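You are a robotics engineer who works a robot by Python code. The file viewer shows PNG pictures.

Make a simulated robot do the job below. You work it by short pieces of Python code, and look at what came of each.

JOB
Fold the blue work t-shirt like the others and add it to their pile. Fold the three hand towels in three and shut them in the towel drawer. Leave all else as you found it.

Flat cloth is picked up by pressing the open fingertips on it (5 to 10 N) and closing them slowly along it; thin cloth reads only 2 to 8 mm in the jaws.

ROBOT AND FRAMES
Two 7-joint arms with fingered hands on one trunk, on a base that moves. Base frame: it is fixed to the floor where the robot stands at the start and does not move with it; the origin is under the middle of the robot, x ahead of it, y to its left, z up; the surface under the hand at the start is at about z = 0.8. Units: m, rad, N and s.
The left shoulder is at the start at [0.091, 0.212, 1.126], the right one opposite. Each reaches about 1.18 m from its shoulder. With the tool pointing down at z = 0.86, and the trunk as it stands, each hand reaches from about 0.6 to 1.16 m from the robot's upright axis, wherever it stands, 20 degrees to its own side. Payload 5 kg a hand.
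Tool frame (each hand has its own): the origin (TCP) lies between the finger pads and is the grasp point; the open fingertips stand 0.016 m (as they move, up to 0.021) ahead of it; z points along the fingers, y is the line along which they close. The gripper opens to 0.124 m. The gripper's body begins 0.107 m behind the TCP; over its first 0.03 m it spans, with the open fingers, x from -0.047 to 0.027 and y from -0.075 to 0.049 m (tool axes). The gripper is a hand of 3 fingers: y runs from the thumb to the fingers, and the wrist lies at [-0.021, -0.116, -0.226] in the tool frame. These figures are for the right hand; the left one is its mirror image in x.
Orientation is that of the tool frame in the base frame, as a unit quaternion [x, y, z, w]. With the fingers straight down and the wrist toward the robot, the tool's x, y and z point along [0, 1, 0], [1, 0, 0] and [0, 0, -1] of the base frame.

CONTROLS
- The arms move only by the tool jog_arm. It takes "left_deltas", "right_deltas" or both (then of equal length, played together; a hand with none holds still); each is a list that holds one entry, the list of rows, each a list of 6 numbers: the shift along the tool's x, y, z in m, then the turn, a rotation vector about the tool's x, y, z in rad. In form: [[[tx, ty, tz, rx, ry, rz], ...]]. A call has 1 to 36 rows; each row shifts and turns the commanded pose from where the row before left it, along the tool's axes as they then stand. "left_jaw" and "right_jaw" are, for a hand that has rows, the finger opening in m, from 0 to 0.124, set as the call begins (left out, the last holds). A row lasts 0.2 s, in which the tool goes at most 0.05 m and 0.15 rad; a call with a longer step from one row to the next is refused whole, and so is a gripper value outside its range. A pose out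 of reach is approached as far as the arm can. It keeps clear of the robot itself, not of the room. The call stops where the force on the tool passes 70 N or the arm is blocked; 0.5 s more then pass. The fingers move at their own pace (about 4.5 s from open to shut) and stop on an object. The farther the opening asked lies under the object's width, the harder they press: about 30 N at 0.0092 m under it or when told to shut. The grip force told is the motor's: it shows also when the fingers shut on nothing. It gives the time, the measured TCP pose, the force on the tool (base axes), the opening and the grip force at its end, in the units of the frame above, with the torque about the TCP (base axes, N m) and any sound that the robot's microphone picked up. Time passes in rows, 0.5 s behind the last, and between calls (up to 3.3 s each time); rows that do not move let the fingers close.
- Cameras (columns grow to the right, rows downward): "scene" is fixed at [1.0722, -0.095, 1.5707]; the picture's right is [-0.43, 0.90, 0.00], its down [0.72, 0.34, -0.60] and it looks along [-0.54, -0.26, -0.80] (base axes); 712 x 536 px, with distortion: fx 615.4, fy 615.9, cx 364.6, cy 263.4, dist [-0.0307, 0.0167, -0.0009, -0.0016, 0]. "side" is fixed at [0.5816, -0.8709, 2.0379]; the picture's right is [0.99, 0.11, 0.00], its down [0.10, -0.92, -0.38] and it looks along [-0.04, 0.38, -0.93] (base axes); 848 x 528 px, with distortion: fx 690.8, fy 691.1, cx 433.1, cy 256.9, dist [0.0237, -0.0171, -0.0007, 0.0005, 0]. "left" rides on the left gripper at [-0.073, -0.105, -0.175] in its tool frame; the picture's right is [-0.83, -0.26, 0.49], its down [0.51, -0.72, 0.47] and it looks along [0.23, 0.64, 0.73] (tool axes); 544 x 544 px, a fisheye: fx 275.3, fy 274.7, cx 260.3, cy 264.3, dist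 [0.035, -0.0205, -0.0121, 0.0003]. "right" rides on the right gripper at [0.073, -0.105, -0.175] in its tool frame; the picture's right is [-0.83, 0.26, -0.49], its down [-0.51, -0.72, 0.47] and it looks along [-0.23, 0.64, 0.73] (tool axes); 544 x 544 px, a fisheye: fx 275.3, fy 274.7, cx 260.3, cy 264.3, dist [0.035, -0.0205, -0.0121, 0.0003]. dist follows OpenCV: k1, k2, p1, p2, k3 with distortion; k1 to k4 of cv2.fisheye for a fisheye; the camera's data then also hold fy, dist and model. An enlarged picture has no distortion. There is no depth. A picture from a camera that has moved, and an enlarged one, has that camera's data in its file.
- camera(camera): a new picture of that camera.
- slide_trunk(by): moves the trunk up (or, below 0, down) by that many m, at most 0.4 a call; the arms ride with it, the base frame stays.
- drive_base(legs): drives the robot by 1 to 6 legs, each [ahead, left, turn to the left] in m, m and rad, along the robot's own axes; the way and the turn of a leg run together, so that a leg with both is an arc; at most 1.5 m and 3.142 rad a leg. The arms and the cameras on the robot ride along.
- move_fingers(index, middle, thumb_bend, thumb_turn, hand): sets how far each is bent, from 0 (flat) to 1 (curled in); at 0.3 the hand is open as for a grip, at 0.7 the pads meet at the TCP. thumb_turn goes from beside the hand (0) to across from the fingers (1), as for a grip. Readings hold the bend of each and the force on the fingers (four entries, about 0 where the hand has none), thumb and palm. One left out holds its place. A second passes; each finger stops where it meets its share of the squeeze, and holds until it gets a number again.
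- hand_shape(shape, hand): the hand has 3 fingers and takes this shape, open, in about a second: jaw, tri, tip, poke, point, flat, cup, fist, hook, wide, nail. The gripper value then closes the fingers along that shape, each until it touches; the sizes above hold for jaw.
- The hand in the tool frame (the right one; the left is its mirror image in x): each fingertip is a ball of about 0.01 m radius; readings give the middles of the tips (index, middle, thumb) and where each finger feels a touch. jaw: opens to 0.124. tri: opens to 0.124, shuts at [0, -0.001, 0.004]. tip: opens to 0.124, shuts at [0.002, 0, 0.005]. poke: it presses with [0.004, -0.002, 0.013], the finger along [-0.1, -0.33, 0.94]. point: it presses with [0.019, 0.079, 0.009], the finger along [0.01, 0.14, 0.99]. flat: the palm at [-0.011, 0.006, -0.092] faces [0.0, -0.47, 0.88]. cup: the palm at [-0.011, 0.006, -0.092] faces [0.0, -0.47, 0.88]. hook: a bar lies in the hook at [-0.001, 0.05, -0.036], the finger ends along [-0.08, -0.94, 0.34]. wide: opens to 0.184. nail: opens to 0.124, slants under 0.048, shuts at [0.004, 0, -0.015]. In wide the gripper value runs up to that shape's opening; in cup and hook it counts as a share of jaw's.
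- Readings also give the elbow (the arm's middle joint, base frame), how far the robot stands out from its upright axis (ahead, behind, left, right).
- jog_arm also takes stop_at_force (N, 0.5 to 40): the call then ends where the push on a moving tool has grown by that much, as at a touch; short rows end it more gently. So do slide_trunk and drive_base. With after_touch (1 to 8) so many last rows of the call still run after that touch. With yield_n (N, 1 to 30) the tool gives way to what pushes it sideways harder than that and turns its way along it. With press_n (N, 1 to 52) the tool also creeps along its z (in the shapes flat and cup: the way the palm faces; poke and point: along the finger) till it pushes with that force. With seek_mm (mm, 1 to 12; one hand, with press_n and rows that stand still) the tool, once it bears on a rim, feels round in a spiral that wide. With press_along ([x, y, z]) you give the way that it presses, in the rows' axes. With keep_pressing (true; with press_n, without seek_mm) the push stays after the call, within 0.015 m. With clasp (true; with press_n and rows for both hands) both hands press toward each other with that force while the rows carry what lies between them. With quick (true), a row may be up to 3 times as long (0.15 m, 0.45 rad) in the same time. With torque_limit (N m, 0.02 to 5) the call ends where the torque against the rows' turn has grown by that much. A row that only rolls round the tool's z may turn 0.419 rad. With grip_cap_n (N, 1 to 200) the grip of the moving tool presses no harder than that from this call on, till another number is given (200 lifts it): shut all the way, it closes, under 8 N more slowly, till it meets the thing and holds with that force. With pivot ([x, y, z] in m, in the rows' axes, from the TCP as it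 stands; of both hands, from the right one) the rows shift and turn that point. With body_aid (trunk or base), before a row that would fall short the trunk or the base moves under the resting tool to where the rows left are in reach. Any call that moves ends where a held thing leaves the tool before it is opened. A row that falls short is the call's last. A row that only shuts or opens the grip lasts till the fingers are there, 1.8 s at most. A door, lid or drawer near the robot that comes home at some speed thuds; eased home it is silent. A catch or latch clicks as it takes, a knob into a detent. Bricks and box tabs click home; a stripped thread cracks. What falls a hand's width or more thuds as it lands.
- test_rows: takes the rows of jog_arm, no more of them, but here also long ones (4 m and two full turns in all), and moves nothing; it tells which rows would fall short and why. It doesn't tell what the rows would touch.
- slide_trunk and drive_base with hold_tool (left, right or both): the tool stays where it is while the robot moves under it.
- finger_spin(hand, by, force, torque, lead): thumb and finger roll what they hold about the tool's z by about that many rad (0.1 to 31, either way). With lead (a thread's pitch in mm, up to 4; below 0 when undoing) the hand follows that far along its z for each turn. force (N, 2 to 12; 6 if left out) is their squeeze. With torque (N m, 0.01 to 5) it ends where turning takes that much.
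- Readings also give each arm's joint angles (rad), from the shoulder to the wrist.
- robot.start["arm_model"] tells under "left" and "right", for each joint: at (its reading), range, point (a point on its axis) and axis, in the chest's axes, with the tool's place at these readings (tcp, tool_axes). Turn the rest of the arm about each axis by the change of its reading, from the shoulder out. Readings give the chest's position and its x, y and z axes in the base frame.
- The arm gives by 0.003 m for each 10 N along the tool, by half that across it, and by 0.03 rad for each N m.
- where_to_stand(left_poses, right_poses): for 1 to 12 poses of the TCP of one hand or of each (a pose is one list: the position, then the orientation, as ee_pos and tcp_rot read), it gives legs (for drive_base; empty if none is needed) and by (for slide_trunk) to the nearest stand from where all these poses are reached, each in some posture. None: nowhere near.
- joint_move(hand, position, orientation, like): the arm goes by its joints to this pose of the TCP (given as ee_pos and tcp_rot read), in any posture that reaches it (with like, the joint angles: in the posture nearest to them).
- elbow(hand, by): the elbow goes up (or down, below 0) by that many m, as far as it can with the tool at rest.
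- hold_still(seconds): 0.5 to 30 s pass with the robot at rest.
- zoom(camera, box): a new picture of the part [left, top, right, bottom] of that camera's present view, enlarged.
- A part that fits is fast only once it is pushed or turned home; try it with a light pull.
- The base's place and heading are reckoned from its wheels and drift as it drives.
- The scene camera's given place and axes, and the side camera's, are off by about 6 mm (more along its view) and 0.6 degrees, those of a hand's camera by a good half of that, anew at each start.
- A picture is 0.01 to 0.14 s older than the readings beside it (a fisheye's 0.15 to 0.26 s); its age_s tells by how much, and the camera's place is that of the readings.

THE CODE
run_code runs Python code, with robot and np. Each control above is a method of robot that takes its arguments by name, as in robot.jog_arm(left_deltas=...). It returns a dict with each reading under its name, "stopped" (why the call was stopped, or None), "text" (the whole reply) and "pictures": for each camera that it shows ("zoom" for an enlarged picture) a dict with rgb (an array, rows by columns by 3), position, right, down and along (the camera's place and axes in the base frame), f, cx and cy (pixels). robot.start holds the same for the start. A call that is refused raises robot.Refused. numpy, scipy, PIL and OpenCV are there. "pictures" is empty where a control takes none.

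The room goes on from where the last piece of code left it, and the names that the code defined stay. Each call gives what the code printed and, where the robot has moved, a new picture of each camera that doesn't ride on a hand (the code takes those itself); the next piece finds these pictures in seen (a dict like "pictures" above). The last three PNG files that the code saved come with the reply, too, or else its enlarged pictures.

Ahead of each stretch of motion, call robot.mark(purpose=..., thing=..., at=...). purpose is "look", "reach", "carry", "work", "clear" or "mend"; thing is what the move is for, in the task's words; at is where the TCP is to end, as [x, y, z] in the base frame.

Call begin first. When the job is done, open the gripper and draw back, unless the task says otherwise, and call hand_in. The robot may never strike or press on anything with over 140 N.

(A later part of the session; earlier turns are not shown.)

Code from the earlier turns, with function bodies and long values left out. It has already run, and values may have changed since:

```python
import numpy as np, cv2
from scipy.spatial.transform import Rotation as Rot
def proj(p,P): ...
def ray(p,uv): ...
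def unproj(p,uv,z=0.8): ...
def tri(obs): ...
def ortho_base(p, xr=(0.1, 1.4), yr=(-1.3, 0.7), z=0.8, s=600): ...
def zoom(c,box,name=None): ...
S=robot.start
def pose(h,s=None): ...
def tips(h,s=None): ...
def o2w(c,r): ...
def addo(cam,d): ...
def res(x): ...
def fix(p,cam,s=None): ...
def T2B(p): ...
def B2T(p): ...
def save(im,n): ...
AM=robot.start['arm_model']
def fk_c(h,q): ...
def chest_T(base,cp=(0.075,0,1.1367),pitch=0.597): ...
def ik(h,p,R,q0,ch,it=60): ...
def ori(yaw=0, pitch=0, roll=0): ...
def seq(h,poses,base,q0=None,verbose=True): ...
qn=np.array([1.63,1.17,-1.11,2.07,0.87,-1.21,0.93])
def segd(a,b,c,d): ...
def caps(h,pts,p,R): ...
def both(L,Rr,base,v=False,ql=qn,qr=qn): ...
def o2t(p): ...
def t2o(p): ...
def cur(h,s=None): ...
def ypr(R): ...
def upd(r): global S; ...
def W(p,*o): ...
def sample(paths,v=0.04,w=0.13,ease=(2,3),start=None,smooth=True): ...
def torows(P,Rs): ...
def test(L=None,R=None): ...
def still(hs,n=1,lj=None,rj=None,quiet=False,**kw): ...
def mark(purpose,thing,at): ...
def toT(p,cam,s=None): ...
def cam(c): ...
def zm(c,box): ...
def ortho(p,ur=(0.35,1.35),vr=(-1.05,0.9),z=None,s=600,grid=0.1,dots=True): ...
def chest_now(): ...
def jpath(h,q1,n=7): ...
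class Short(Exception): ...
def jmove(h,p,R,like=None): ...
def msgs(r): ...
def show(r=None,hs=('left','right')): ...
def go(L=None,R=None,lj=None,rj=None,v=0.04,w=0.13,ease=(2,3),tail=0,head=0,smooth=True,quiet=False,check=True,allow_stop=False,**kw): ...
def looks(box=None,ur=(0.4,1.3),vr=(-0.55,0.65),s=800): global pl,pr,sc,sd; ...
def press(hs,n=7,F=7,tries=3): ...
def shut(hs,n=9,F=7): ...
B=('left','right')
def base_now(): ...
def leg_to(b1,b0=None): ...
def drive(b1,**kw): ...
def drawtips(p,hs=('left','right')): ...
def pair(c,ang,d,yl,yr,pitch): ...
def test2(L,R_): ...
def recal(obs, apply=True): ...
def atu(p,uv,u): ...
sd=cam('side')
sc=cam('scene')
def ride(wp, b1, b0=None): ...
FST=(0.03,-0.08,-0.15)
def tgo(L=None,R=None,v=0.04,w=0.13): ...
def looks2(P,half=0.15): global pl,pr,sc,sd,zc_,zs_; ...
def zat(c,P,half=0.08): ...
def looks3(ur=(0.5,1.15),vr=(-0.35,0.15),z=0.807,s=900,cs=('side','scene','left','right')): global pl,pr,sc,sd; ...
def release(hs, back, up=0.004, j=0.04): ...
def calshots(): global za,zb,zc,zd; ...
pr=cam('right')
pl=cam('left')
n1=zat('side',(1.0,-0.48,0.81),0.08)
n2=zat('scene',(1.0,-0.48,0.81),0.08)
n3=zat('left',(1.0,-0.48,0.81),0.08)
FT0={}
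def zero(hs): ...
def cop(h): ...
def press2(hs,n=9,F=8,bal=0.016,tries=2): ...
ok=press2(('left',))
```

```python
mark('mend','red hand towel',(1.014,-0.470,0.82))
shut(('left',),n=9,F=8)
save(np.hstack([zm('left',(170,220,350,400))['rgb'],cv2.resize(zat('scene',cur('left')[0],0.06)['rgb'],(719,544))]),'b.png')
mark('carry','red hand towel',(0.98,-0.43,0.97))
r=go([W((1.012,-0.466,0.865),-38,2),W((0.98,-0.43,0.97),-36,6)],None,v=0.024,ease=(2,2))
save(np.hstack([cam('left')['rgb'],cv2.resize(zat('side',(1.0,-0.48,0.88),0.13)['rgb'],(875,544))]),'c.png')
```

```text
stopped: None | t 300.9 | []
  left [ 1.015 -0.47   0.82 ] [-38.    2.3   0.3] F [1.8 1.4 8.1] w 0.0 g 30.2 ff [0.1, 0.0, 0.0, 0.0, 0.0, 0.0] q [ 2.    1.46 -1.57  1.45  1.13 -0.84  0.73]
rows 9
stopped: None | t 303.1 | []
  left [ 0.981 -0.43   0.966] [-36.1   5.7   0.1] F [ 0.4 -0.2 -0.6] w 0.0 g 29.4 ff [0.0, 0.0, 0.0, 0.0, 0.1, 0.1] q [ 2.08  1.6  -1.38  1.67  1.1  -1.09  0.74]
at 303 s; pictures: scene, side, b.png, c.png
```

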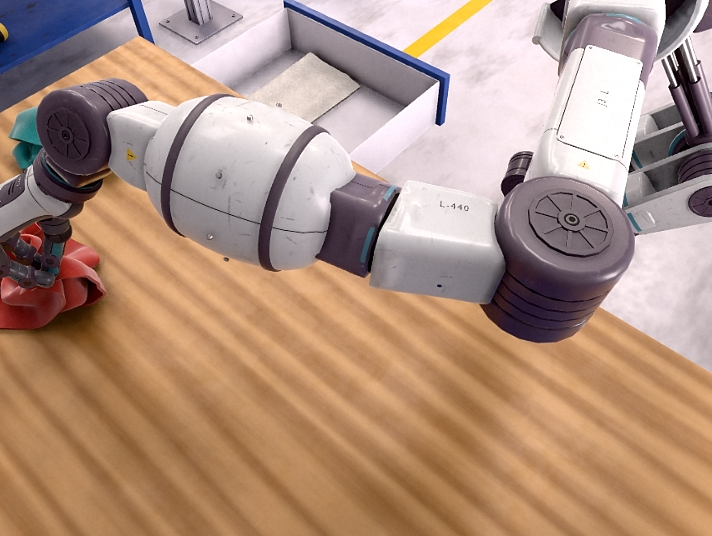

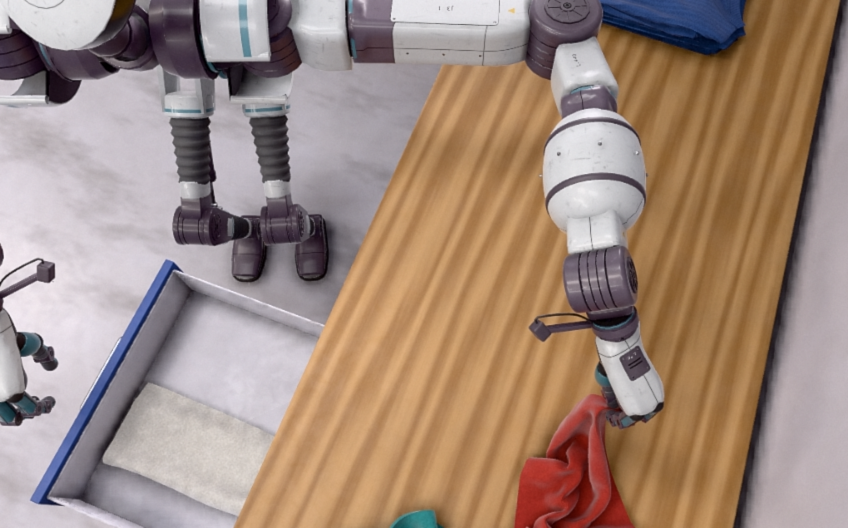

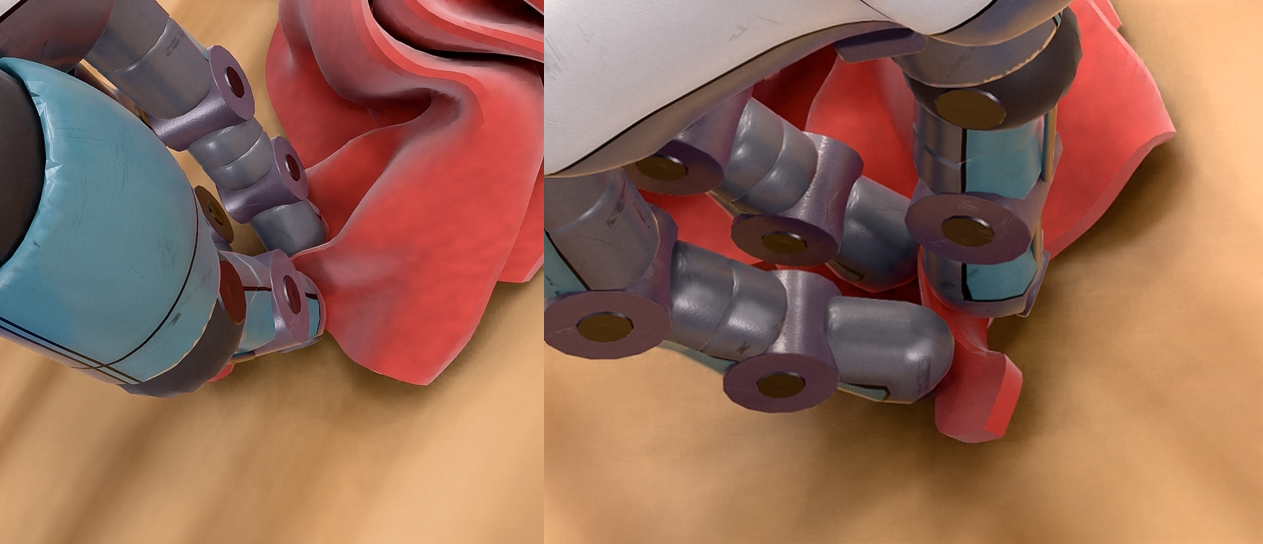

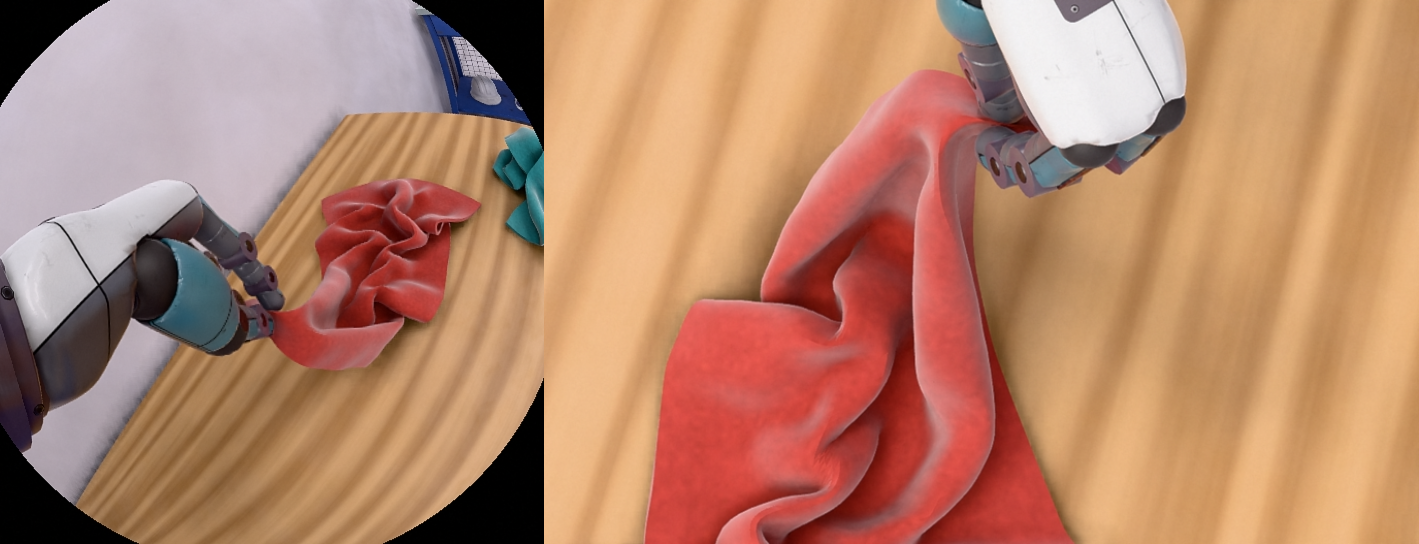

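```python
mark('carry','red hand towel',(0.82,-0.08,1.37))
r=go([W((0.93,-0.33,1.15),-28,18),W((0.86,-0.17,1.32),-16,28),W((0.83,-0.08,1.37),-10,32)],None,v=0.032,ease=(2,4))
mark('reach','red hand towel',(0.63,-0.29,0.97))
drive(FST,hold_tool='left')
def hang_views(P,half=0.3):
    global pl,pr,sd,sc,zs_,zc_,zr_
    pl=cam('left');pr=cam('right');sd=cam('side');sc=cam('scene')
    save(np.hstack([pl['rgb'],pr['rgb']]),'a.png');zs_=zat('side',P,half*0.7);save(zs_['rgb'],'b.png');zc_=zat('scene',P,half*0.7);save(zc_['rgb'],'c.png')
hang_views((0.83,-0.1,1.08))
```

```text
rows 21
stopped: None | t 307.9 | []
  left [ 0.829 -0.08   1.369] [-9.9 31.9 -0.2] F [ 0.7 -0.6 -0.5] w 0.0 g 29.3 ff [0.0, 0.0, 0.0, 0.0, 0.0, 0.0] q [ 2.28  1.96 -0.59  2.11  1.   -1.83  0.71]
stopped: None | t 317.0 | []
  left [ 0.83  -0.083  1.368] [-10.   32.   -0.2] F [ 0.8  0.4 -0.7] w 0.0 g 30.1 ff [0.0, 0.0, 0.1, 0.0, 0.1, 0.0] q [ 2.26  0.58 -0.8   1.85  0.74 -1.71  0.83]
  right [ 0.636 -0.3    0.97 ] [-9.4 -0.3  0.2] F [-0.2  0.3  0.4] w 0.0373 g 0.1 ff [0.1, 0.1, 0.1, 0.0, 0.0, 0.1] q [ 2.48  0.93 -1.74  2.32  1.13 -1.4   1.46]
base [ 0.0279 -0.0823 -0.1452]
at 320 s; pictures: scene, side, a.png, b.png, c.png
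```

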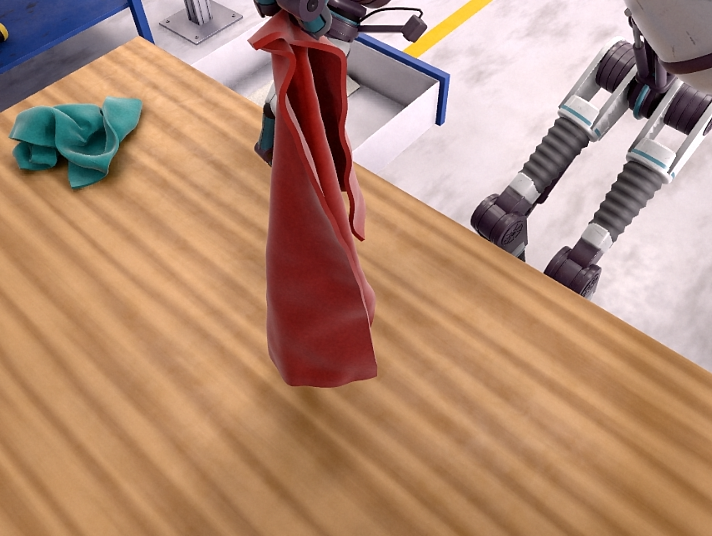

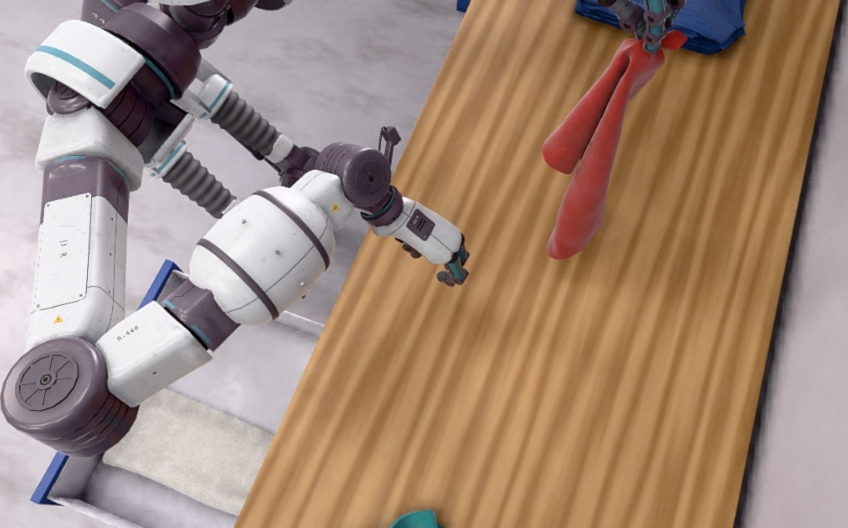

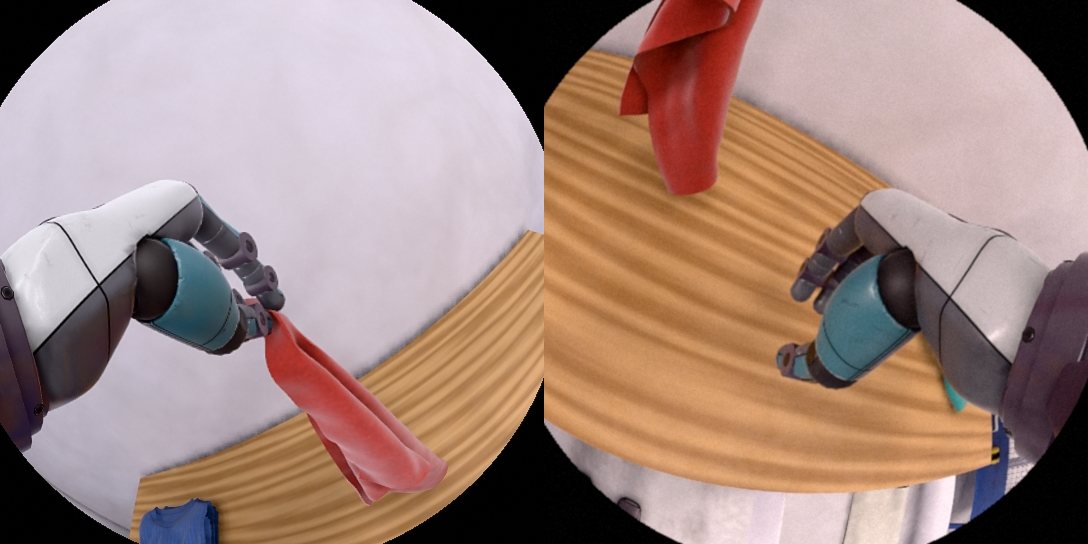

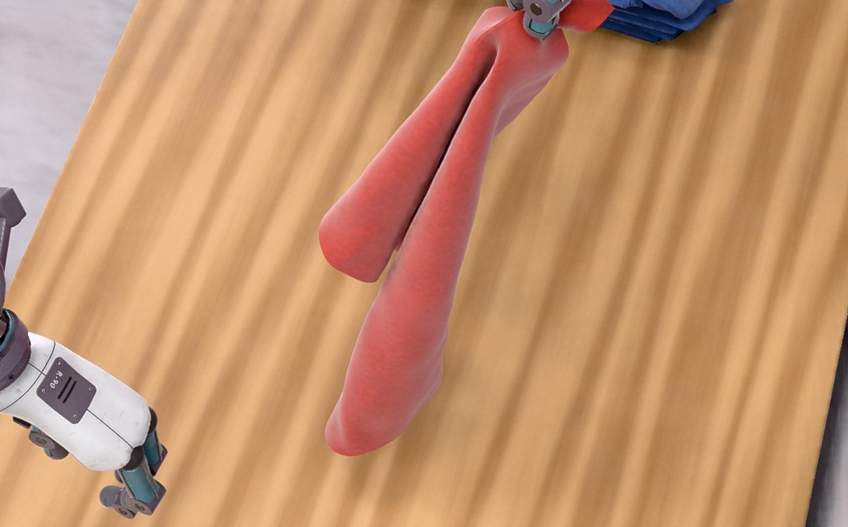

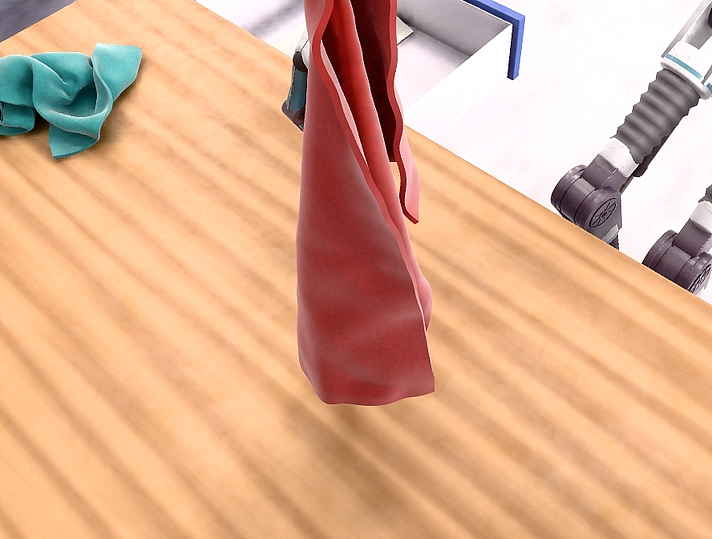

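```python
print('R4',tri([(zc_,(417,222)),(pr,(638-544,53))]));print('other corner',tri([(zc_,(434,391)),(pr,(621-544,114))]))
def ori2(yaw,tilt=0,pitch=0): return Rot.from_rotvec([0,-np.radians(tilt),0])*ori(yaw,pitch)
def axes(z,y):
    z=np.array(z,float);z/=np.linalg.norm(z);y=np.array(y,float);y-=z*(y@z);y/=np.linalg.norm(y);return Rot.from_matrix(np.c_[np.cross(y,z),y,z])
def chk(wl,wr,ql=None,qr=None):
    ch=chest_now();ql=S['left_joint angles'] if ql is None else ql;qr=S['right_joint angles'] if qr is None else qr
    a=ik('left',wl[0],wl[1],ql,ch);b=ik('right',wr[0],wr[1],qr,ch)
    A=caps('left',a[2],*wl);Bc=caps('right',b[2],*wr);c=min(segd(i[0],i[1],j[0],j[1])-i[2]-j[2] for i in A for j in Bc)
    print('L',np.round(a[0],2),'%.3f'%a[1],'R',np.round(b[0],2),'%.3f'%b[1],'clear %.3f'%c,'elbows',np.round(a[2][3],2),np.round(b[2][3],2))
for yl in(70,90,110):
  for P in[(0.9,-0.12,1.36),(0.95,-0.2,1.36)]:
    ang=np.radians(yl+90-10);dz=-np.array([np.cos(ang),np.sin(ang),0]);
    Rr_=axes(dz+[0,0,-0.3],np.cross(dz,[0,0,1]))
    print(yl,P,end=' ');chk(W(P,ori2(yl,35,-15)),W(np.array(P)-0.06*dz+[0,0,-0.26],Rr_))
```

```text
R4 (array([ 0.7461, -0.0979,  1.0595]), [0.008125580373753145, 0.008125580373753102])
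other corner (array([ 0.8177, -0.0328,  0.9363]), [0.0021141433745779977, 0.0021141433745779144])
70 (0.9, -0.12, 1.36) L [ 2.72  0.39 -1.5   1.36  1.16 -1.93  2.23] 0.000 R [ 1.47 -0.37 -0.64  1.39 -1.36 -1.98  2.26] 0.057 clear 0.160 elbows [0.56 0.21 1.37] [ 0.47 -0.16  0.87]
70 (0.95, -0.2, 1.36) L [ 2.65  0.18 -1.43  1.06  1.03 -1.9   2.14] 0.000 R [ 1.5  -0.37 -0.54  1.38 -1.29 -1.93  2.27] 0.002 clear 0.134 elbows [0.58 0.1  1.35] [ 0.48 -0.17  0.88]
90 (0.9, -0.12, 1.36) L [ 2.76  0.35 -1.56  1.28  1.3  -1.97  2.57] 0.000 R [ 1.33 -0.35 -0.65  1.73 -1.16 -1.81  2.07] 0.000 clear 0.136 elbows [0.55 0.19 1.38] [ 0.43 -0.17  0.82]
90 (0.95, -0.2, 1.36) L [ 2.67  0.13 -1.47  0.95  1.14 -1.95  2.45] 0.000 R [ 1.37 -0.25 -0.54  1.71 -1.05 -1.72  2.07] 0.000 clear 0.120 elbows [0.57 0.08 1.36] [ 0.45 -0.22  0.82]
110 (0.9, -0.12, 1.36) L [ 2.79  0.32 -1.62  1.2   1.46 -1.98  2.9 ] 0.000 R [ 1.29 -0.19 -0.61  1.97 -0.78 -1.66  1.93] 0.000 clear 0.163 elbows [0.54 0.17 1.4 ] [ 0.42 -0.24  0.78]
110 (0.95, -0.2, 1.36) L [ 2.68  0.08 -1.47  0.83  1.23 -1.98  2.76] 0.008 R [ 1.33 -0.08 -0.49  1.92 -0.64 -1.57  1.93] 0.000 clear 0.141 elbows [0.56 0.06 1.36] [ 0.44 -0.3   0.79]
at 320 s; pictures: none, as the robot has not moved
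```

```python
import inspect
hang_views((0.8,-0.08,1.1))
save(np.hstack([cv2.resize(sd['rgb'],(861,536)),sc['rgb']]),'b.png')
show()
```

```text
  left [ 0.83  -0.083  1.368] [-10.   32.   -0.2] F [ 0.8  0.4 -0.7] w 0.0 g 30.1 ff [0.0, 0.0, 0.1, 0.0, 0.1, 0.0] q [ 2.26  0.58 -0.8   1.85  0.74 -1.71  0.83]
  right [ 0.636 -0.3    0.97 ] [-9.4 -0.3  0.2] F [-0.2  0.3  0.4] w 0.0373 g 0.1 ff [0.1, 0.1, 0.1, 0.0, 0.0, 0.1] q [ 2.48  0.93 -1.74  2.32  1.13 -1.4   1.46]
at 320 s; pictures: a.png, c.png, b.png
```

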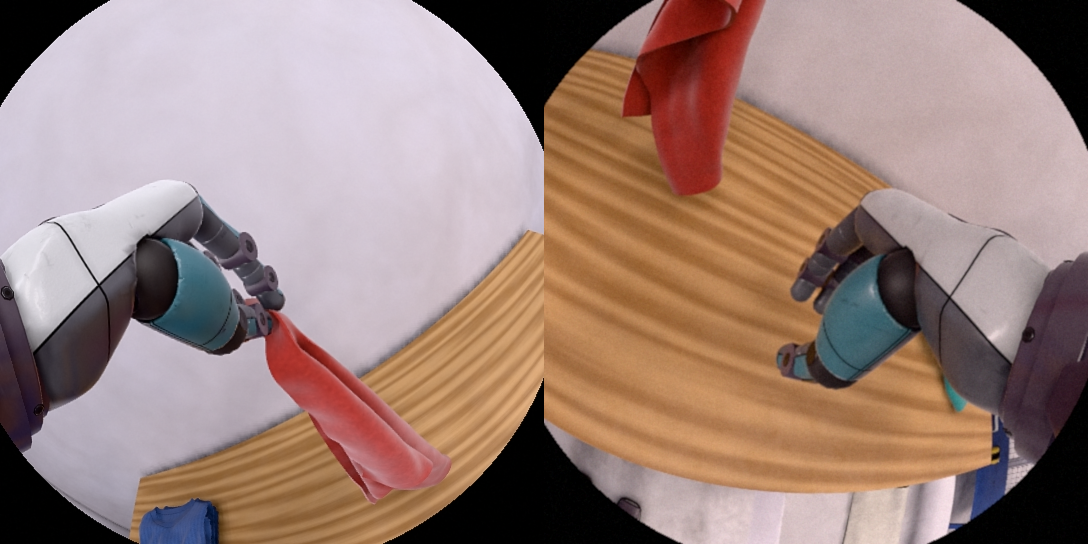

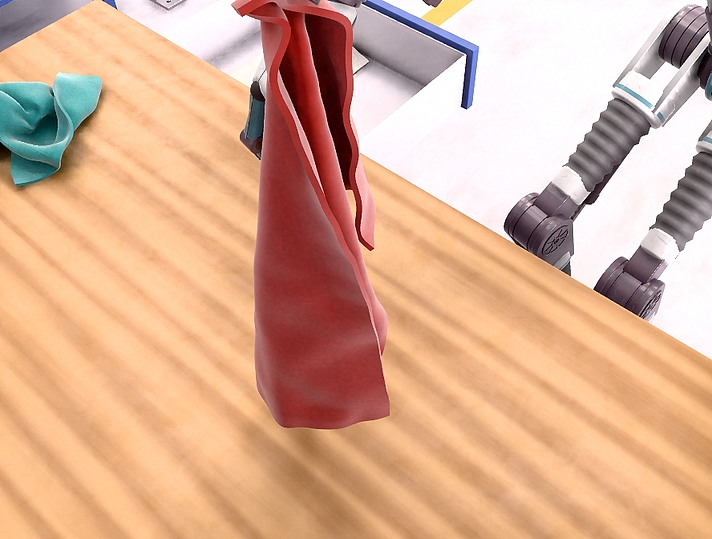

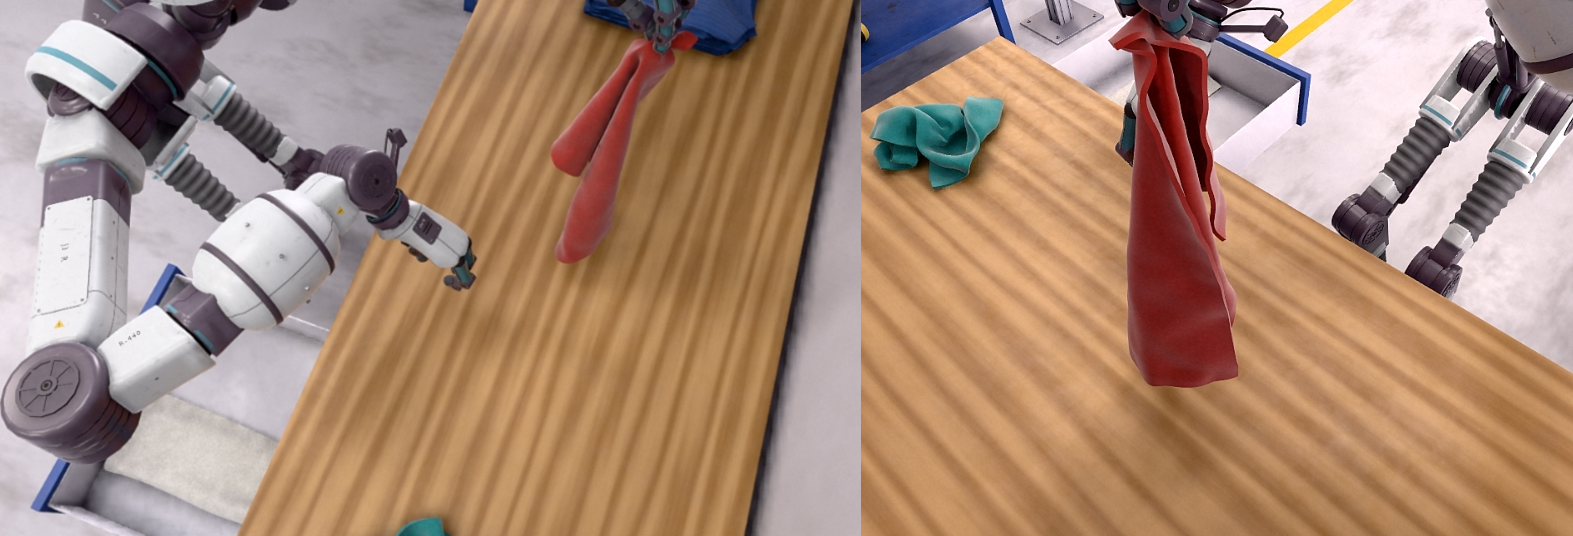

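```python
print(np.round(AM['left']['range'],2));print(np.round(AM['right']['range'],2));print(chest_now(), qn)
z1=zm('right',(50,0,230,180));z2=zm('left',(300,400,440,540));z3=zat('scene',(0.77,-0.08,1.08),0.07)
save(z1['rgb'],'a.png');save(z2['rgb'],'b.png');save(z3['rgb'],'c.png')
```

```text
[[-1.15  2.97]
 [-0.4   2.57]
 [-2.57  2.57]
 [ 0.03  2.51]
 [-2.86  2.86]
 [-2.01  2.01]
 [-3.    3.  ]]
[[-1.15  2.97]
 [-0.4   2.57]
 [-2.57  2.57]
 [ 0.03  2.51]
 [-2.86  2.86]
 [-2.01  2.01]
 [-3.    3.  ]]
(array([ 0.1053, -0.0898,  1.1371]), array([[ 0.818 ,  0.1485,  0.5558],
       [-0.1227,  0.9889, -0.0836],
       [-0.562 ,  0.0001,  0.8271]])) [ 1.63  1.17 -1.11  2.07  0.87 -1.21  0.93]
at 320 s; pictures: a.png, b.png, c.png
```

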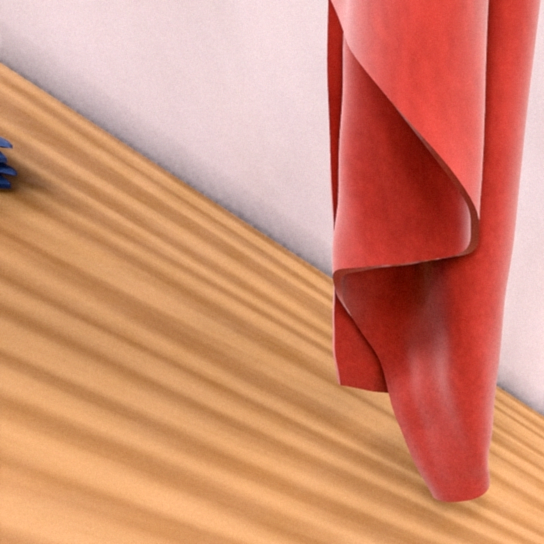

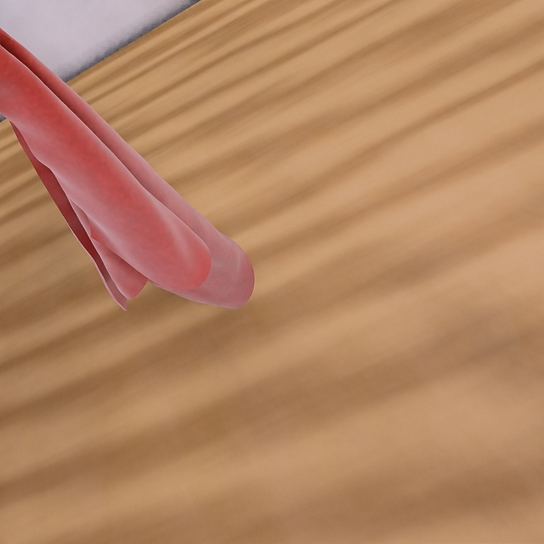

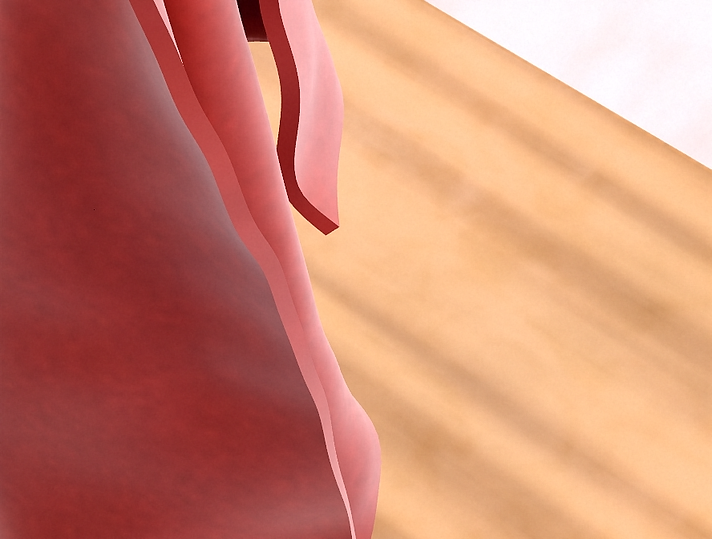

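```python
z1b=zm('right',(70,0,170,70));z2b=zm('left',(310,420,400,510))
d=ray(z3,(333,230))[0];c=z3['position']
ims=[]
for z_ in (z1b,z2b):
    im=z_['rgb'].copy()
    for zz in np.arange(1.02,1.17,0.01):
        P=c+d*(zz-c[2])/d[2];q=proj(z_,P)
        if abs(q[0])<3000:
            cv2.circle(im,(int(q[0]),int(q[1])),2,(255,255,0),-1);cv2.putText(im,'%.2f'%zz,(int(q[0])+4,int(q[1])),0,0.35,(0,0,0),1)
    ims.append(im)
save(np.hstack(ims),'a.png')
for zz in (1.06,1.08,1.1,1.12): print(c+d*(zz-c[2])/d[2])
z4=zat('side',(0.78,-0.1,1.1),0.12);save(z4['rgb'],'b.png')
```

```text
[ 0.7509 -0.1043  1.06  ]
[ 0.7633 -0.0937  1.08  ]
[ 0.7756 -0.0831  1.1   ]
[ 0.788  -0.0725  1.12  ]
at 320 s; pictures: a.png, b.png
```

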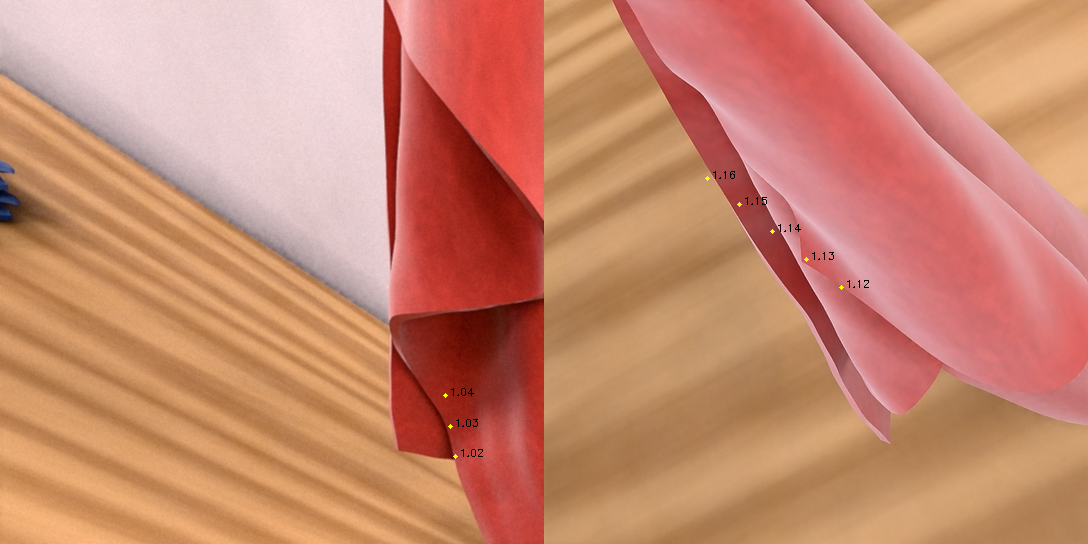

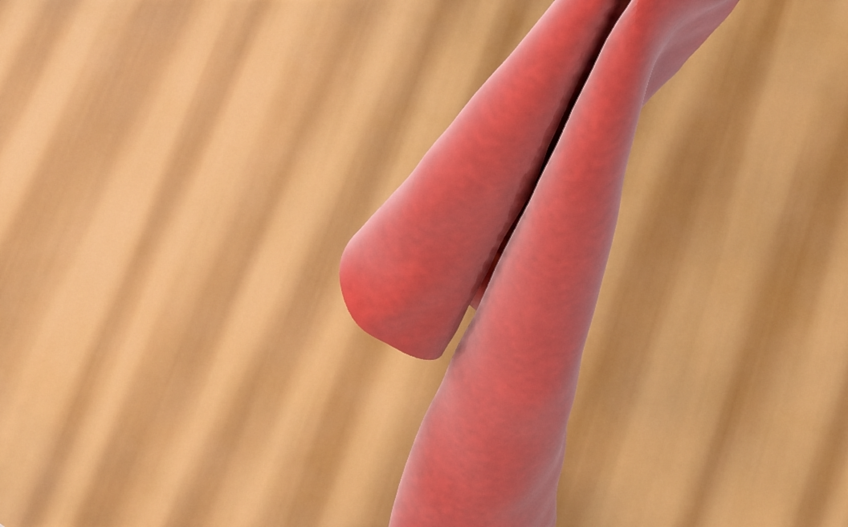

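```python
R4=tri([(z3,(333,230)),(z2b,(803-544,261))]);print(R4)
# trace the hem: points of right-cam curve against left-cam curve
lc=np.array([(259,261),(300,290),(350,335),(396,366),(450,386),(500,392),(530,385)],float)
lcs=np.concatenate([np.linspace(lc[i],lc[i+1],12) for i in range(len(lc)-1)])
for px in [(332,5),(347,45),(375,80),(410,120),(445,165),(470,200),(479,230)]:
    best=min((tri([(z1,px),(z2b,q)]) for q in lcs),key=lambda t:t[1][0]);print(px,np.round(best[0],3),np.round(best[1],4))
```

```text
(array([ 0.7943, -0.0663,  1.1307]), [0.0006140614163178791, 0.0006140614163178624])
(332, 5) [ 0.757 -0.094  1.129] [0.0001 0.0001]
(347, 45) [ 0.755 -0.098  1.124] [0.0001 0.0001]
(375, 80) [ 0.749 -0.111  1.123] [0. 0.]
(410, 120) [ 0.748 -0.122  1.121] [0.0013 0.0013]
(445, 165) [ 0.752 -0.128  1.116] [0.0077 0.0077]
(470, 200) [ 0.755 -0.134  1.111] [0.0131 0.0131]
(479, 230) [ 0.758 -0.136  1.104] [0.0157 0.0157]
at 320 s; pictures: none, as the robot has not moved
```

```python
ch=chest_now();cp,cR=ch
for h in B:
    q=np.array(S[h+'_joint angles']);P,Rm,pts,ax=fk_c(h,q)
    print(h,'axes 5,6,7 in tool',np.round(ax[4:]@Rm,2),'pts in tool',np.round((pts[4:]-P)@Rm,3))
for sgn in (1,-1):
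    q=np.array(S['left_joint angles'])
    for yaw in np.arange(0,221,20)*sgn-10:
        # keep the hand's own axis leaning forward by 59 deg at the start, less later
        f=min(1,abs(yaw+10)/100)
        R=Rot.from_rotvec([0,-np.radians(59*(1-f)+f*25),0])*ori(yaw,-27)
        q,e,pts=ik('left',(0.85,-0.05,1.37),R,q,ch)
        print(yaw,np.round(q,2),'%.3f'%e,np.round(pts[3],2),np.round(pts[5],2),'x',np.round(R.apply([1,0,0]),2),'z',np.round(R.apply([0,0,1]),2))
```

```text
left axes 5,6,7 in tool [[ 0.73 -0.45  0.52]
 [-0.68 -0.59  0.44]
 [ 0.   -0.6  -0.8 ]] pts in tool [[ 0.24  -0.251 -0.07 ]
 [ 0.021 -0.116 -0.225]
 [ 0.021 -0.083 -0.182]]
right axes 5,6,7 in tool [[ 0.98  0.19  0.07]
 [-0.11  0.79 -0.6 ]
 [ 0.    0.6   0.8 ]] pts in tool [[-0.316 -0.172 -0.245]
 [-0.021 -0.116 -0.225]
 [-0.021 -0.083 -0.181]]
-10 [ 2.46  0.67 -1.09  1.8   0.82 -1.65  0.84] 0.000 [0.56 0.33 1.25] [ 0.63 -0.03  1.5 ] x [0.09 0.98 0.15] z [ 0.53  0.08 -0.84]
10 [ 2.53  0.67 -1.16  1.74  0.93 -1.72  1.18] 0.000 [0.55 0.33 1.28] [ 0.65 -0.03  1.52] x [-0.11  0.98 -0.14] z [ 0.43 -0.08 -0.9 ]
30 [ 2.6   0.65 -1.24  1.67  1.06 -1.78  1.53] 0.000 [0.55 0.33 1.3 ] [ 0.66 -0.03  1.54] x [-0.35  0.87 -0.36] z [ 0.36 -0.23 -0.91]
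50 [ 2.67  0.63 -1.32  1.59  1.21 -1.85  1.86] 0.000 [0.54 0.32 1.33] [ 0.68 -0.04  1.56] x [-0.6   0.64 -0.48] z [ 0.33 -0.35 -0.88]
70 [ 2.73  0.6  -1.41  1.49  1.37 -1.91  2.19] 0.000 [0.53 0.3  1.35] [ 0.7  -0.04  1.57] x [-0.8   0.34 -0.5 ] z [ 0.34 -0.43 -0.84]
90 [ 2.79  0.55 -1.5   1.38  1.56 -1.96  2.51] 0.000 [0.53 0.28 1.38] [ 0.72 -0.05  1.59] x [-0.91  0.   -0.42] z [ 0.38 -0.45 -0.81]
110 [ 2.82  0.54 -1.54  1.37  1.64 -1.96  2.88] 0.000 [0.52 0.28 1.39] [ 0.72 -0.06  1.59] x [-0.85 -0.34 -0.4 ] z [ 0.52 -0.43 -0.74]
130 [ 2.94  0.51 -1.83  1.36  1.89 -1.8   2.97] 0.088 [0.5  0.27 1.42] [ 0.75 -0.07  1.56] x [-0.69 -0.64 -0.32] z [ 0.64 -0.35 -0.68]
150 [ 2.94  0.49 -2.09  1.41  2.15 -1.61  2.97] 0.248 [0.5  0.26 1.42] [ 0.8  -0.06  1.45] x [-0.45 -0.87 -0.21] z [ 0.73 -0.23 -0.64]
170 [ 2.94  0.41 -2.54  1.69  2.68 -1.22  2.97] 0.503 [0.52 0.24 1.42] [ 0.79 -0.04  1.21] x [-0.16 -0.98 -0.07] z [ 0.78 -0.08 -0.62]
190 [ 2.94  0.45 -2.54  1.9   2.83 -1.01  2.97] 0.603 [0.51 0.25 1.41] [ 0.72 -0.05  1.16] x [ 0.16 -0.98  0.07] z [ 0.78  0.08 -0.62]
210 [ 2.94  0.51 -2.54  2.02  2.83 -0.83  2.97] 0.663 [0.51 0.28 1.4 ] [ 0.68 -0.03  1.14] x [ 0.45 -0.87  0.21] z [ 0.73  0.23 -0.64]
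-10 [ 2.46  0.67 -1.09  1.8   0.82 -1.65  0.84] 0.000 [0.56 0.33 1.25] [ 0.63 -0.03  1.5 ] x [0.09 0.98 0.15] z [ 0.53  0.08 -0.84]
-30 [ 2.5   0.63 -1.11  1.69  0.98 -1.65  0.46] 0.000 [0.56 0.32 1.27] [ 0.66 -0.03  1.53] x [0.31 0.87 0.4 ] z [ 0.46  0.23 -0.86]
-50 [ 2.55  0.59 -1.14  1.58  1.14 -1.67  0.09] 0.000 [0.56 0.3  1.29] [ 0.68 -0.04  1.56] x [0.54 0.64 0.55] z [ 0.43  0.35 -0.83]
-70 [ 2.59  0.55 -1.18  1.46  1.31 -1.7  -0.27] 0.000 [0.56 0.28 1.31] [ 0.71 -0.04  1.58] x [0.73 0.34 0.59] z [ 0.43  0.43 -0.79]
-90 [ 2.64  0.51 -1.24  1.34  1.48 -1.75 -0.63] 0.000 [0.56 0.26 1.33] [ 0.73 -0.05  1.6 ] x [0.85 0.   0.53] z [ 0.47  0.45 -0.76]
-110 [ 2.68  0.46 -1.31  1.22  1.64 -1.82 -0.99] 0.000 [0.56 0.24 1.35] [ 0.76 -0.06  1.61] x [ 0.85 -0.34  0.4 ] z [ 0.52  0.43 -0.74]
-130 [ 2.7   0.46 -1.35  1.23  1.7  -1.86 -1.32] 0.000 [0.55 0.24 1.36] [ 0.76 -0.06  1.61] x [ 0.69 -0.64  0.32] z [ 0.64  0.35 -0.68]
-150 [ 2.72  0.47 -1.39  1.24  1.73 -1.89 -1.65] 0.000 [0.55 0.24 1.36] [ 0.75 -0.07  1.6 ] x [ 0.45 -0.87  0.21] z [ 0.73  0.23 -0.64]
-170 [ 2.74  0.48 -1.42  1.27  1.75 -1.93 -1.98] 0.000 [0.54 0.25 1.37] [ 0.75 -0.07  1.6 ] x [ 0.16 -0.98  0.07] z [ 0.78  0.08 -0.62]
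-190 [ 2.76  0.49 -1.46  1.3   1.75 -1.96 -2.32] 0.000 [0.54 0.25 1.37] [ 0.74 -0.07  1.6 ] x [-0.16 -0.98 -0.07] z [ 0.78 -0.08 -0.62]
-210 [ 2.78  0.5  -1.49  1.33  1.72 -1.98 -2.67] 0.000 [0.53 0.26 1.38] [ 0.73 -0.07  1.6 ] x [-0.45 -0.87 -0.21] z [ 0.73 -0.23 -0.64]
-230 [ 2.79  0.52 -1.5   1.35  1.68 -1.98 -2.97] 0.018 [0.53 0.27 1.38] [ 0.73 -0.06  1.59] x [-0.69 -0.64 -0.32] z [ 0.64 -0.35 -0.68]
at 320 s; pictures: none, as the robot has not moved
```

```python
print('inner fold',tri([(z1,(335,275)),(z2b,(356,412)),(z3,(378,450))]))
def ik2(h,p,R,q0,ch,ez=1.0,it=60):
    cp,cR=ch;pt=cR.T@(np.asarray(p)-cp);Rt=cR.T@R.as_matrix();q=np.array(q0,float);rg=np.array(AM[h]['range']);mid=rg.mean(1);hw=(rg[:,1]-rg[:,0])/2
    for k in range(it):
        P,Rm,pts,ax=fk_c(h,q);e=np.r_[pt-P,0.3*cv2.Rodrigues(Rt@Rm.T)[0].ravel()]
        J=np.r_[np.cross(ax,P-pts).T,0.3*ax.T]
        Jp=J.T@np.linalg.inv(J@J.T+1e-3*np.eye(6));dq=Jp@e
        if k<it-15:
            g=-0.3*((q-mid)/hw)**5;zz=(cR@pts[3]+cp)[2]
            if zz<ez: g[:3]+=6*(ez-zz)*(np.cross(ax[:3],pts[3]-pts[:3])@cR.T)[:,2]
            dq+=(np.eye(7)-Jp@J)@g
        dq*=min(1,0.3/max(1e-9,np.abs(dq).max()));q=np.clip(q+dq,rg[:,0]+0.03,rg[:,1]-0.03)
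    P,Rm,pts,ax=fk_c(h,q);e=np.r_[pt-P,0.3*cv2.Rodrigues(Rt@Rm.T)[0].ravel()]
    return q,np.linalg.norm(e),(pts@cR.T+cp)
from scipy.spatial.transform import Slerp
def follow(h,K,q=None,n=6,ez=1.0):
    q=np.array(S[h+'_joint angles']) if q is None else q;a=cur(h) if len(K)==1 or True else None;out=[]
    for b in K:
        sl=Slerp([0,1],Rot.concatenate([a[1],b[1]]))
        for t in np.linspace(0,1,n+1)[1:]:
            q,e,pts=ik2(h,a[0]+(b[0]-a[0])*t,sl(t),q,ch,ez,it=40)
        out.append((q,e,pts));a=b
    return out
def marg(h,q): rg=np.array(AM[h]['range']);return np.minimum(q-rg[:,0],rg[:,1]-q).min()
def side_ori(hd,dn=0):
    hd=np.radians(hd);dn=np.radians(dn);return axes([np.cos(hd)*np.cos(dn),np.sin(hd)*np.cos(dn),-np.sin(dn)],[np.sin(hd),-np.cos(hd),0])
for pos in [(0.85,0.0,1.37),(0.85,0.15,1.37),(0.95,0.15,1.37),(0.95,0.0,1.37)]:
    for yaw in (110,130,150):
        for tl in (25,45):
            K=[W(np.array(pos),Rot.from_rotvec([0,-np.radians(t_),0])*ori(y_,-37)) for y_,t_ in ((yaw/2,50),(yaw,tl))]
            q,e,pts=follow('left',K,n=3)[-1];R=K[-1][1]
            print(pos,yaw,tl,np.round(q,2),'e %.3f m %.2f'%(e,marg('left',q)),'x',np.round(R.apply([1,0,0]),2),'z',np.round(R.apply([0,0,1]),2))
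for pos in [(0.85,0.0,1.13),(0.85,0.15,1.13),(0.95,0.15,1.13),(0.95,0.0,1.13)]:
    for hd in (-20,0,20):
        q,e,pts=follow('right',[W(pos,side_ori(hd,10))])[-1]
        print(pos,hd,np.round(q,2),'e %.3f m %.2f'%(e,marg('right',q)),'elb',np.round(pts[3],2))
```

```text
inner fold (array([ 0.7875, -0.0605,  1.0337]), [0.002900839785776087, 0.001458848104990106, 0.001883002717488326])
(0.85, 0.0, 1.37) 110 25 [ 2.72  0.7  -1.38  1.49  1.6  -1.89  2.85] e 0.000 m 0.11 x [-0.85 -0.34 -0.4 ] z [ 0.52 -0.57 -0.64]
(0.85, 0.0, 1.37) 110 45 [ 2.47  0.76 -1.07  1.77  1.19 -1.86  2.9 ] e 0.000 m 0.10 x [-0.66 -0.34 -0.66] z [ 0.71 -0.57 -0.42]
(0.85, 0.0, 1.37) 130 25 [ 2.78  0.7  -1.47  1.51  1.66 -1.84  2.97] e 0.078 m 0.03 x [-0.69 -0.64 -0.32] z [ 0.69 -0.46 -0.56]
(0.85, 0.0, 1.37) 130 45 [ 2.22  0.59 -0.7   1.8   0.93 -1.98  2.97] e 0.074 m 0.03 x [-0.54 -0.64 -0.54] z [ 0.84 -0.46 -0.29]
(0.85, 0.0, 1.37) 150 25 [ 2.71  0.69 -1.36  1.54  1.61 -1.9   2.97] e 0.195 m 0.03 x [-0.45 -0.87 -0.21] z [ 0.81 -0.3  -0.5 ]
(0.85, 0.0, 1.37) 150 45 [ 2.    0.05 -0.13  1.84  0.02 -1.98  2.82] e 0.191 m 0.03 x [-0.35 -0.87 -0.35] z [ 0.93 -0.3  -0.2 ]
(0.85, 0.15, 1.37) 110 25 [ 2.69  0.9  -1.31  1.49  1.55 -1.94  2.64] e 0.000 m 0.06 x [-0.85 -0.34 -0.4 ] z [ 0.52 -0.57 -0.64]
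(0.85, 0.15, 1.37) 110 45 [ 2.44  1.   -1.01  1.77  1.25 -1.8   2.69] e 0.000 m 0.20 x [-0.66 -0.34 -0.66] z [ 0.71 -0.57 -0.42]
(0.85, 0.15, 1.37) 130 25 [ 2.69  0.9  -1.31  1.53  1.56 -1.94  2.97] e 0.016 m 0.03 x [-0.69 -0.64 -0.32] z [ 0.69 -0.46 -0.56]
(0.85, 0.15, 1.37) 130 45 [ 2.27  0.91 -0.77  1.8   1.14 -1.93  2.97] e 0.015 m 0.03 x [-0.54 -0.64 -0.54] z [ 0.84 -0.46 -0.29]
(0.85, 0.15, 1.37) 150 25 [ 2.69  0.9  -1.31  1.55  1.57 -1.94  2.97] e 0.133 m 0.03 x [-0.45 -0.87 -0.21] z [ 0.81 -0.3  -0.5 ]
(0.85, 0.15, 1.37) 150 45 [ 2.05  0.65 -0.37  1.84  0.79 -1.98  2.97] e 0.120 m 0.03 x [-0.35 -0.87 -0.35] z [ 0.93 -0.3  -0.2 ]
(0.95, 0.15, 1.37) 110 25 [ 2.64  0.76 -1.31  1.18  1.43 -1.88  2.45] e 0.000 m 0.13 x [-0.85 -0.34 -0.4 ] z [ 0.52 -0.57 -0.64]
(0.95, 0.15, 1.37) 110 45 [ 2.38  0.86 -0.97  1.51  1.11 -1.74  2.53] e 0.000 m 0.27 x [-0.66 -0.34 -0.66] z [ 0.71 -0.57 -0.42]
(0.95, 0.15, 1.37) 130 25 [ 2.62  0.76 -1.28  1.22  1.42 -1.89  2.84] e 0.000 m 0.12 x [-0.69 -0.64 -0.32] z [ 0.69 -0.46 -0.56]
(0.95, 0.15, 1.37) 130 45 [ 2.26  0.8  -0.78  1.55  1.   -1.84  2.86] e 0.000 m 0.14 x [-0.54 -0.64 -0.54] z [ 0.84 -0.46 -0.29]
(0.95, 0.15, 1.37) 150 25 [ 2.46  0.69 -0.97  1.25  1.21 -1.98  2.97] e 0.070 m 0.03 x [-0.45 -0.87 -0.21] z [ 0.81 -0.3  -0.5 ]
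(0.95, 0.15, 1.37) 150 45 [ 2.06  0.54 -0.36  1.57  0.62 -1.98  2.97] e 0.037 m 0.03 x [-0.35 -0.87 -0.35] z [ 0.93 -0.3  -0.2 ]
(0.95, 0.0, 1.37) 110 25 [ 2.65  0.57 -1.35  1.17  1.46 -1.85  2.64] e 0.000 m 0.15 x [-0.85 -0.34 -0.4 ] z [ 0.52 -0.57 -0.64]
(0.95, 0.0, 1.37) 110 45 [ 2.38  0.64 -0.98  1.51  1.02 -1.81  2.7 ] e 0.000 m 0.20 x [-0.66 -0.34 -0.66] z [ 0.71 -0.57 -0.42]
(0.95, 0.0, 1.37) 130 25 [ 2.61  0.56 -1.27  1.21  1.41 -1.89  2.97] e 0.016 m 0.03 x [-0.69 -0.64 -0.32] z [ 0.69 -0.46 -0.56]
(0.95, 0.0, 1.37) 130 45 [ 2.19  0.49 -0.67  1.53  0.76 -1.98  2.94] e 0.004 m 0.03 x [-0.54 -0.64 -0.54] z [ 0.84 -0.46 -0.29]
(0.95, 0.0, 1.37) 150 25 [ 2.36  0.41 -0.77  1.24  0.97 -1.98  2.97] e 0.123 m 0.03 x [-0.45 -0.87 -0.21] z [ 0.81 -0.3  -0.5 ]
(0.95, 0.0, 1.37) 150 45 [ 2.08 -0.37  0.39  1.54 -0.72 -1.98  2.28] e 0.015 m 0.03 x [-0.35 -0.87 -0.35] z [ 0.93 -0.3  -0.2 ]
(0.85, 0.0, 1.13) -20 [ 1.55 -0.37 -0.82  1.36 -1.2  -1.98  2.36] e 0.057 m 0.03 elb [ 0.48 -0.16  0.89]
(0.85, 0.0, 1.13) 0 [ 1.58 -0.24 -0.95  1.65 -0.82 -1.95  2.36] e 0.000 m 0.06 elb [ 0.5  -0.22  0.89]
(0.85, 0.0, 1.13) 20 [ 1.69  0.01 -1.06  1.86 -0.37 -1.81  2.48] e 0.000 m 0.20 elb [ 0.52 -0.34  0.92]
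(0.85, 0.15, 1.13) -20 [ 1.71 -0.37 -0.92  1.01 -1.05 -1.98  2.55] e 0.224 m 0.03 elb [ 0.51 -0.16  0.95]
(0.85, 0.15, 1.13) 0 [ 1.73 -0.37 -1.1   1.3  -0.7  -1.98  2.57] e 0.067 m 0.03 elb [ 0.52 -0.16  0.96]
(0.85, 0.15, 1.13) 20 [ 1.7  -0.28 -1.1   1.57 -0.5  -1.79  2.51] e 0.000 m 0.12 elb [ 0.52 -0.2   0.94]
(0.95, 0.15, 1.13) -20 [ 1.99 -0.37 -1.07  0.61 -0.54 -1.98  2.86] e 0.280 m 0.03 elb [ 0.55 -0.16  1.07]
(0.95, 0.15, 1.13) 0 [ 1.9  -0.37 -1.12  0.98 -0.49 -1.84  2.75] e 0.104 m 0.03 elb [ 0.54 -0.16  1.02]
(0.95, 0.15, 1.13) 20 [ 1.76 -0.32 -1.03  1.3  -0.47 -1.58  2.56] e 0.000 m 0.08 elb [ 0.53 -0.18  0.97]
(0.95, 0.0, 1.13) -20 [ 1.79 -0.37 -0.89  1.   -0.84 -1.98  2.63] e 0.046 m 0.03 elb [ 0.53 -0.17  0.99]
(0.95, 0.0, 1.13) 0 [ 1.68 -0.26 -0.91  1.37 -0.71 -1.79  2.49] e 0.000 m 0.14 elb [ 0.52 -0.21  0.93]
(0.95, 0.0, 1.13) 20 [ 1.72 -0.03 -1.    1.6  -0.36 -1.59  2.5 ] e 0.000 m 0.37 elb [ 0.53 -0.32  0.94]
at 320 s; pictures: none, as the robot has not moved
```

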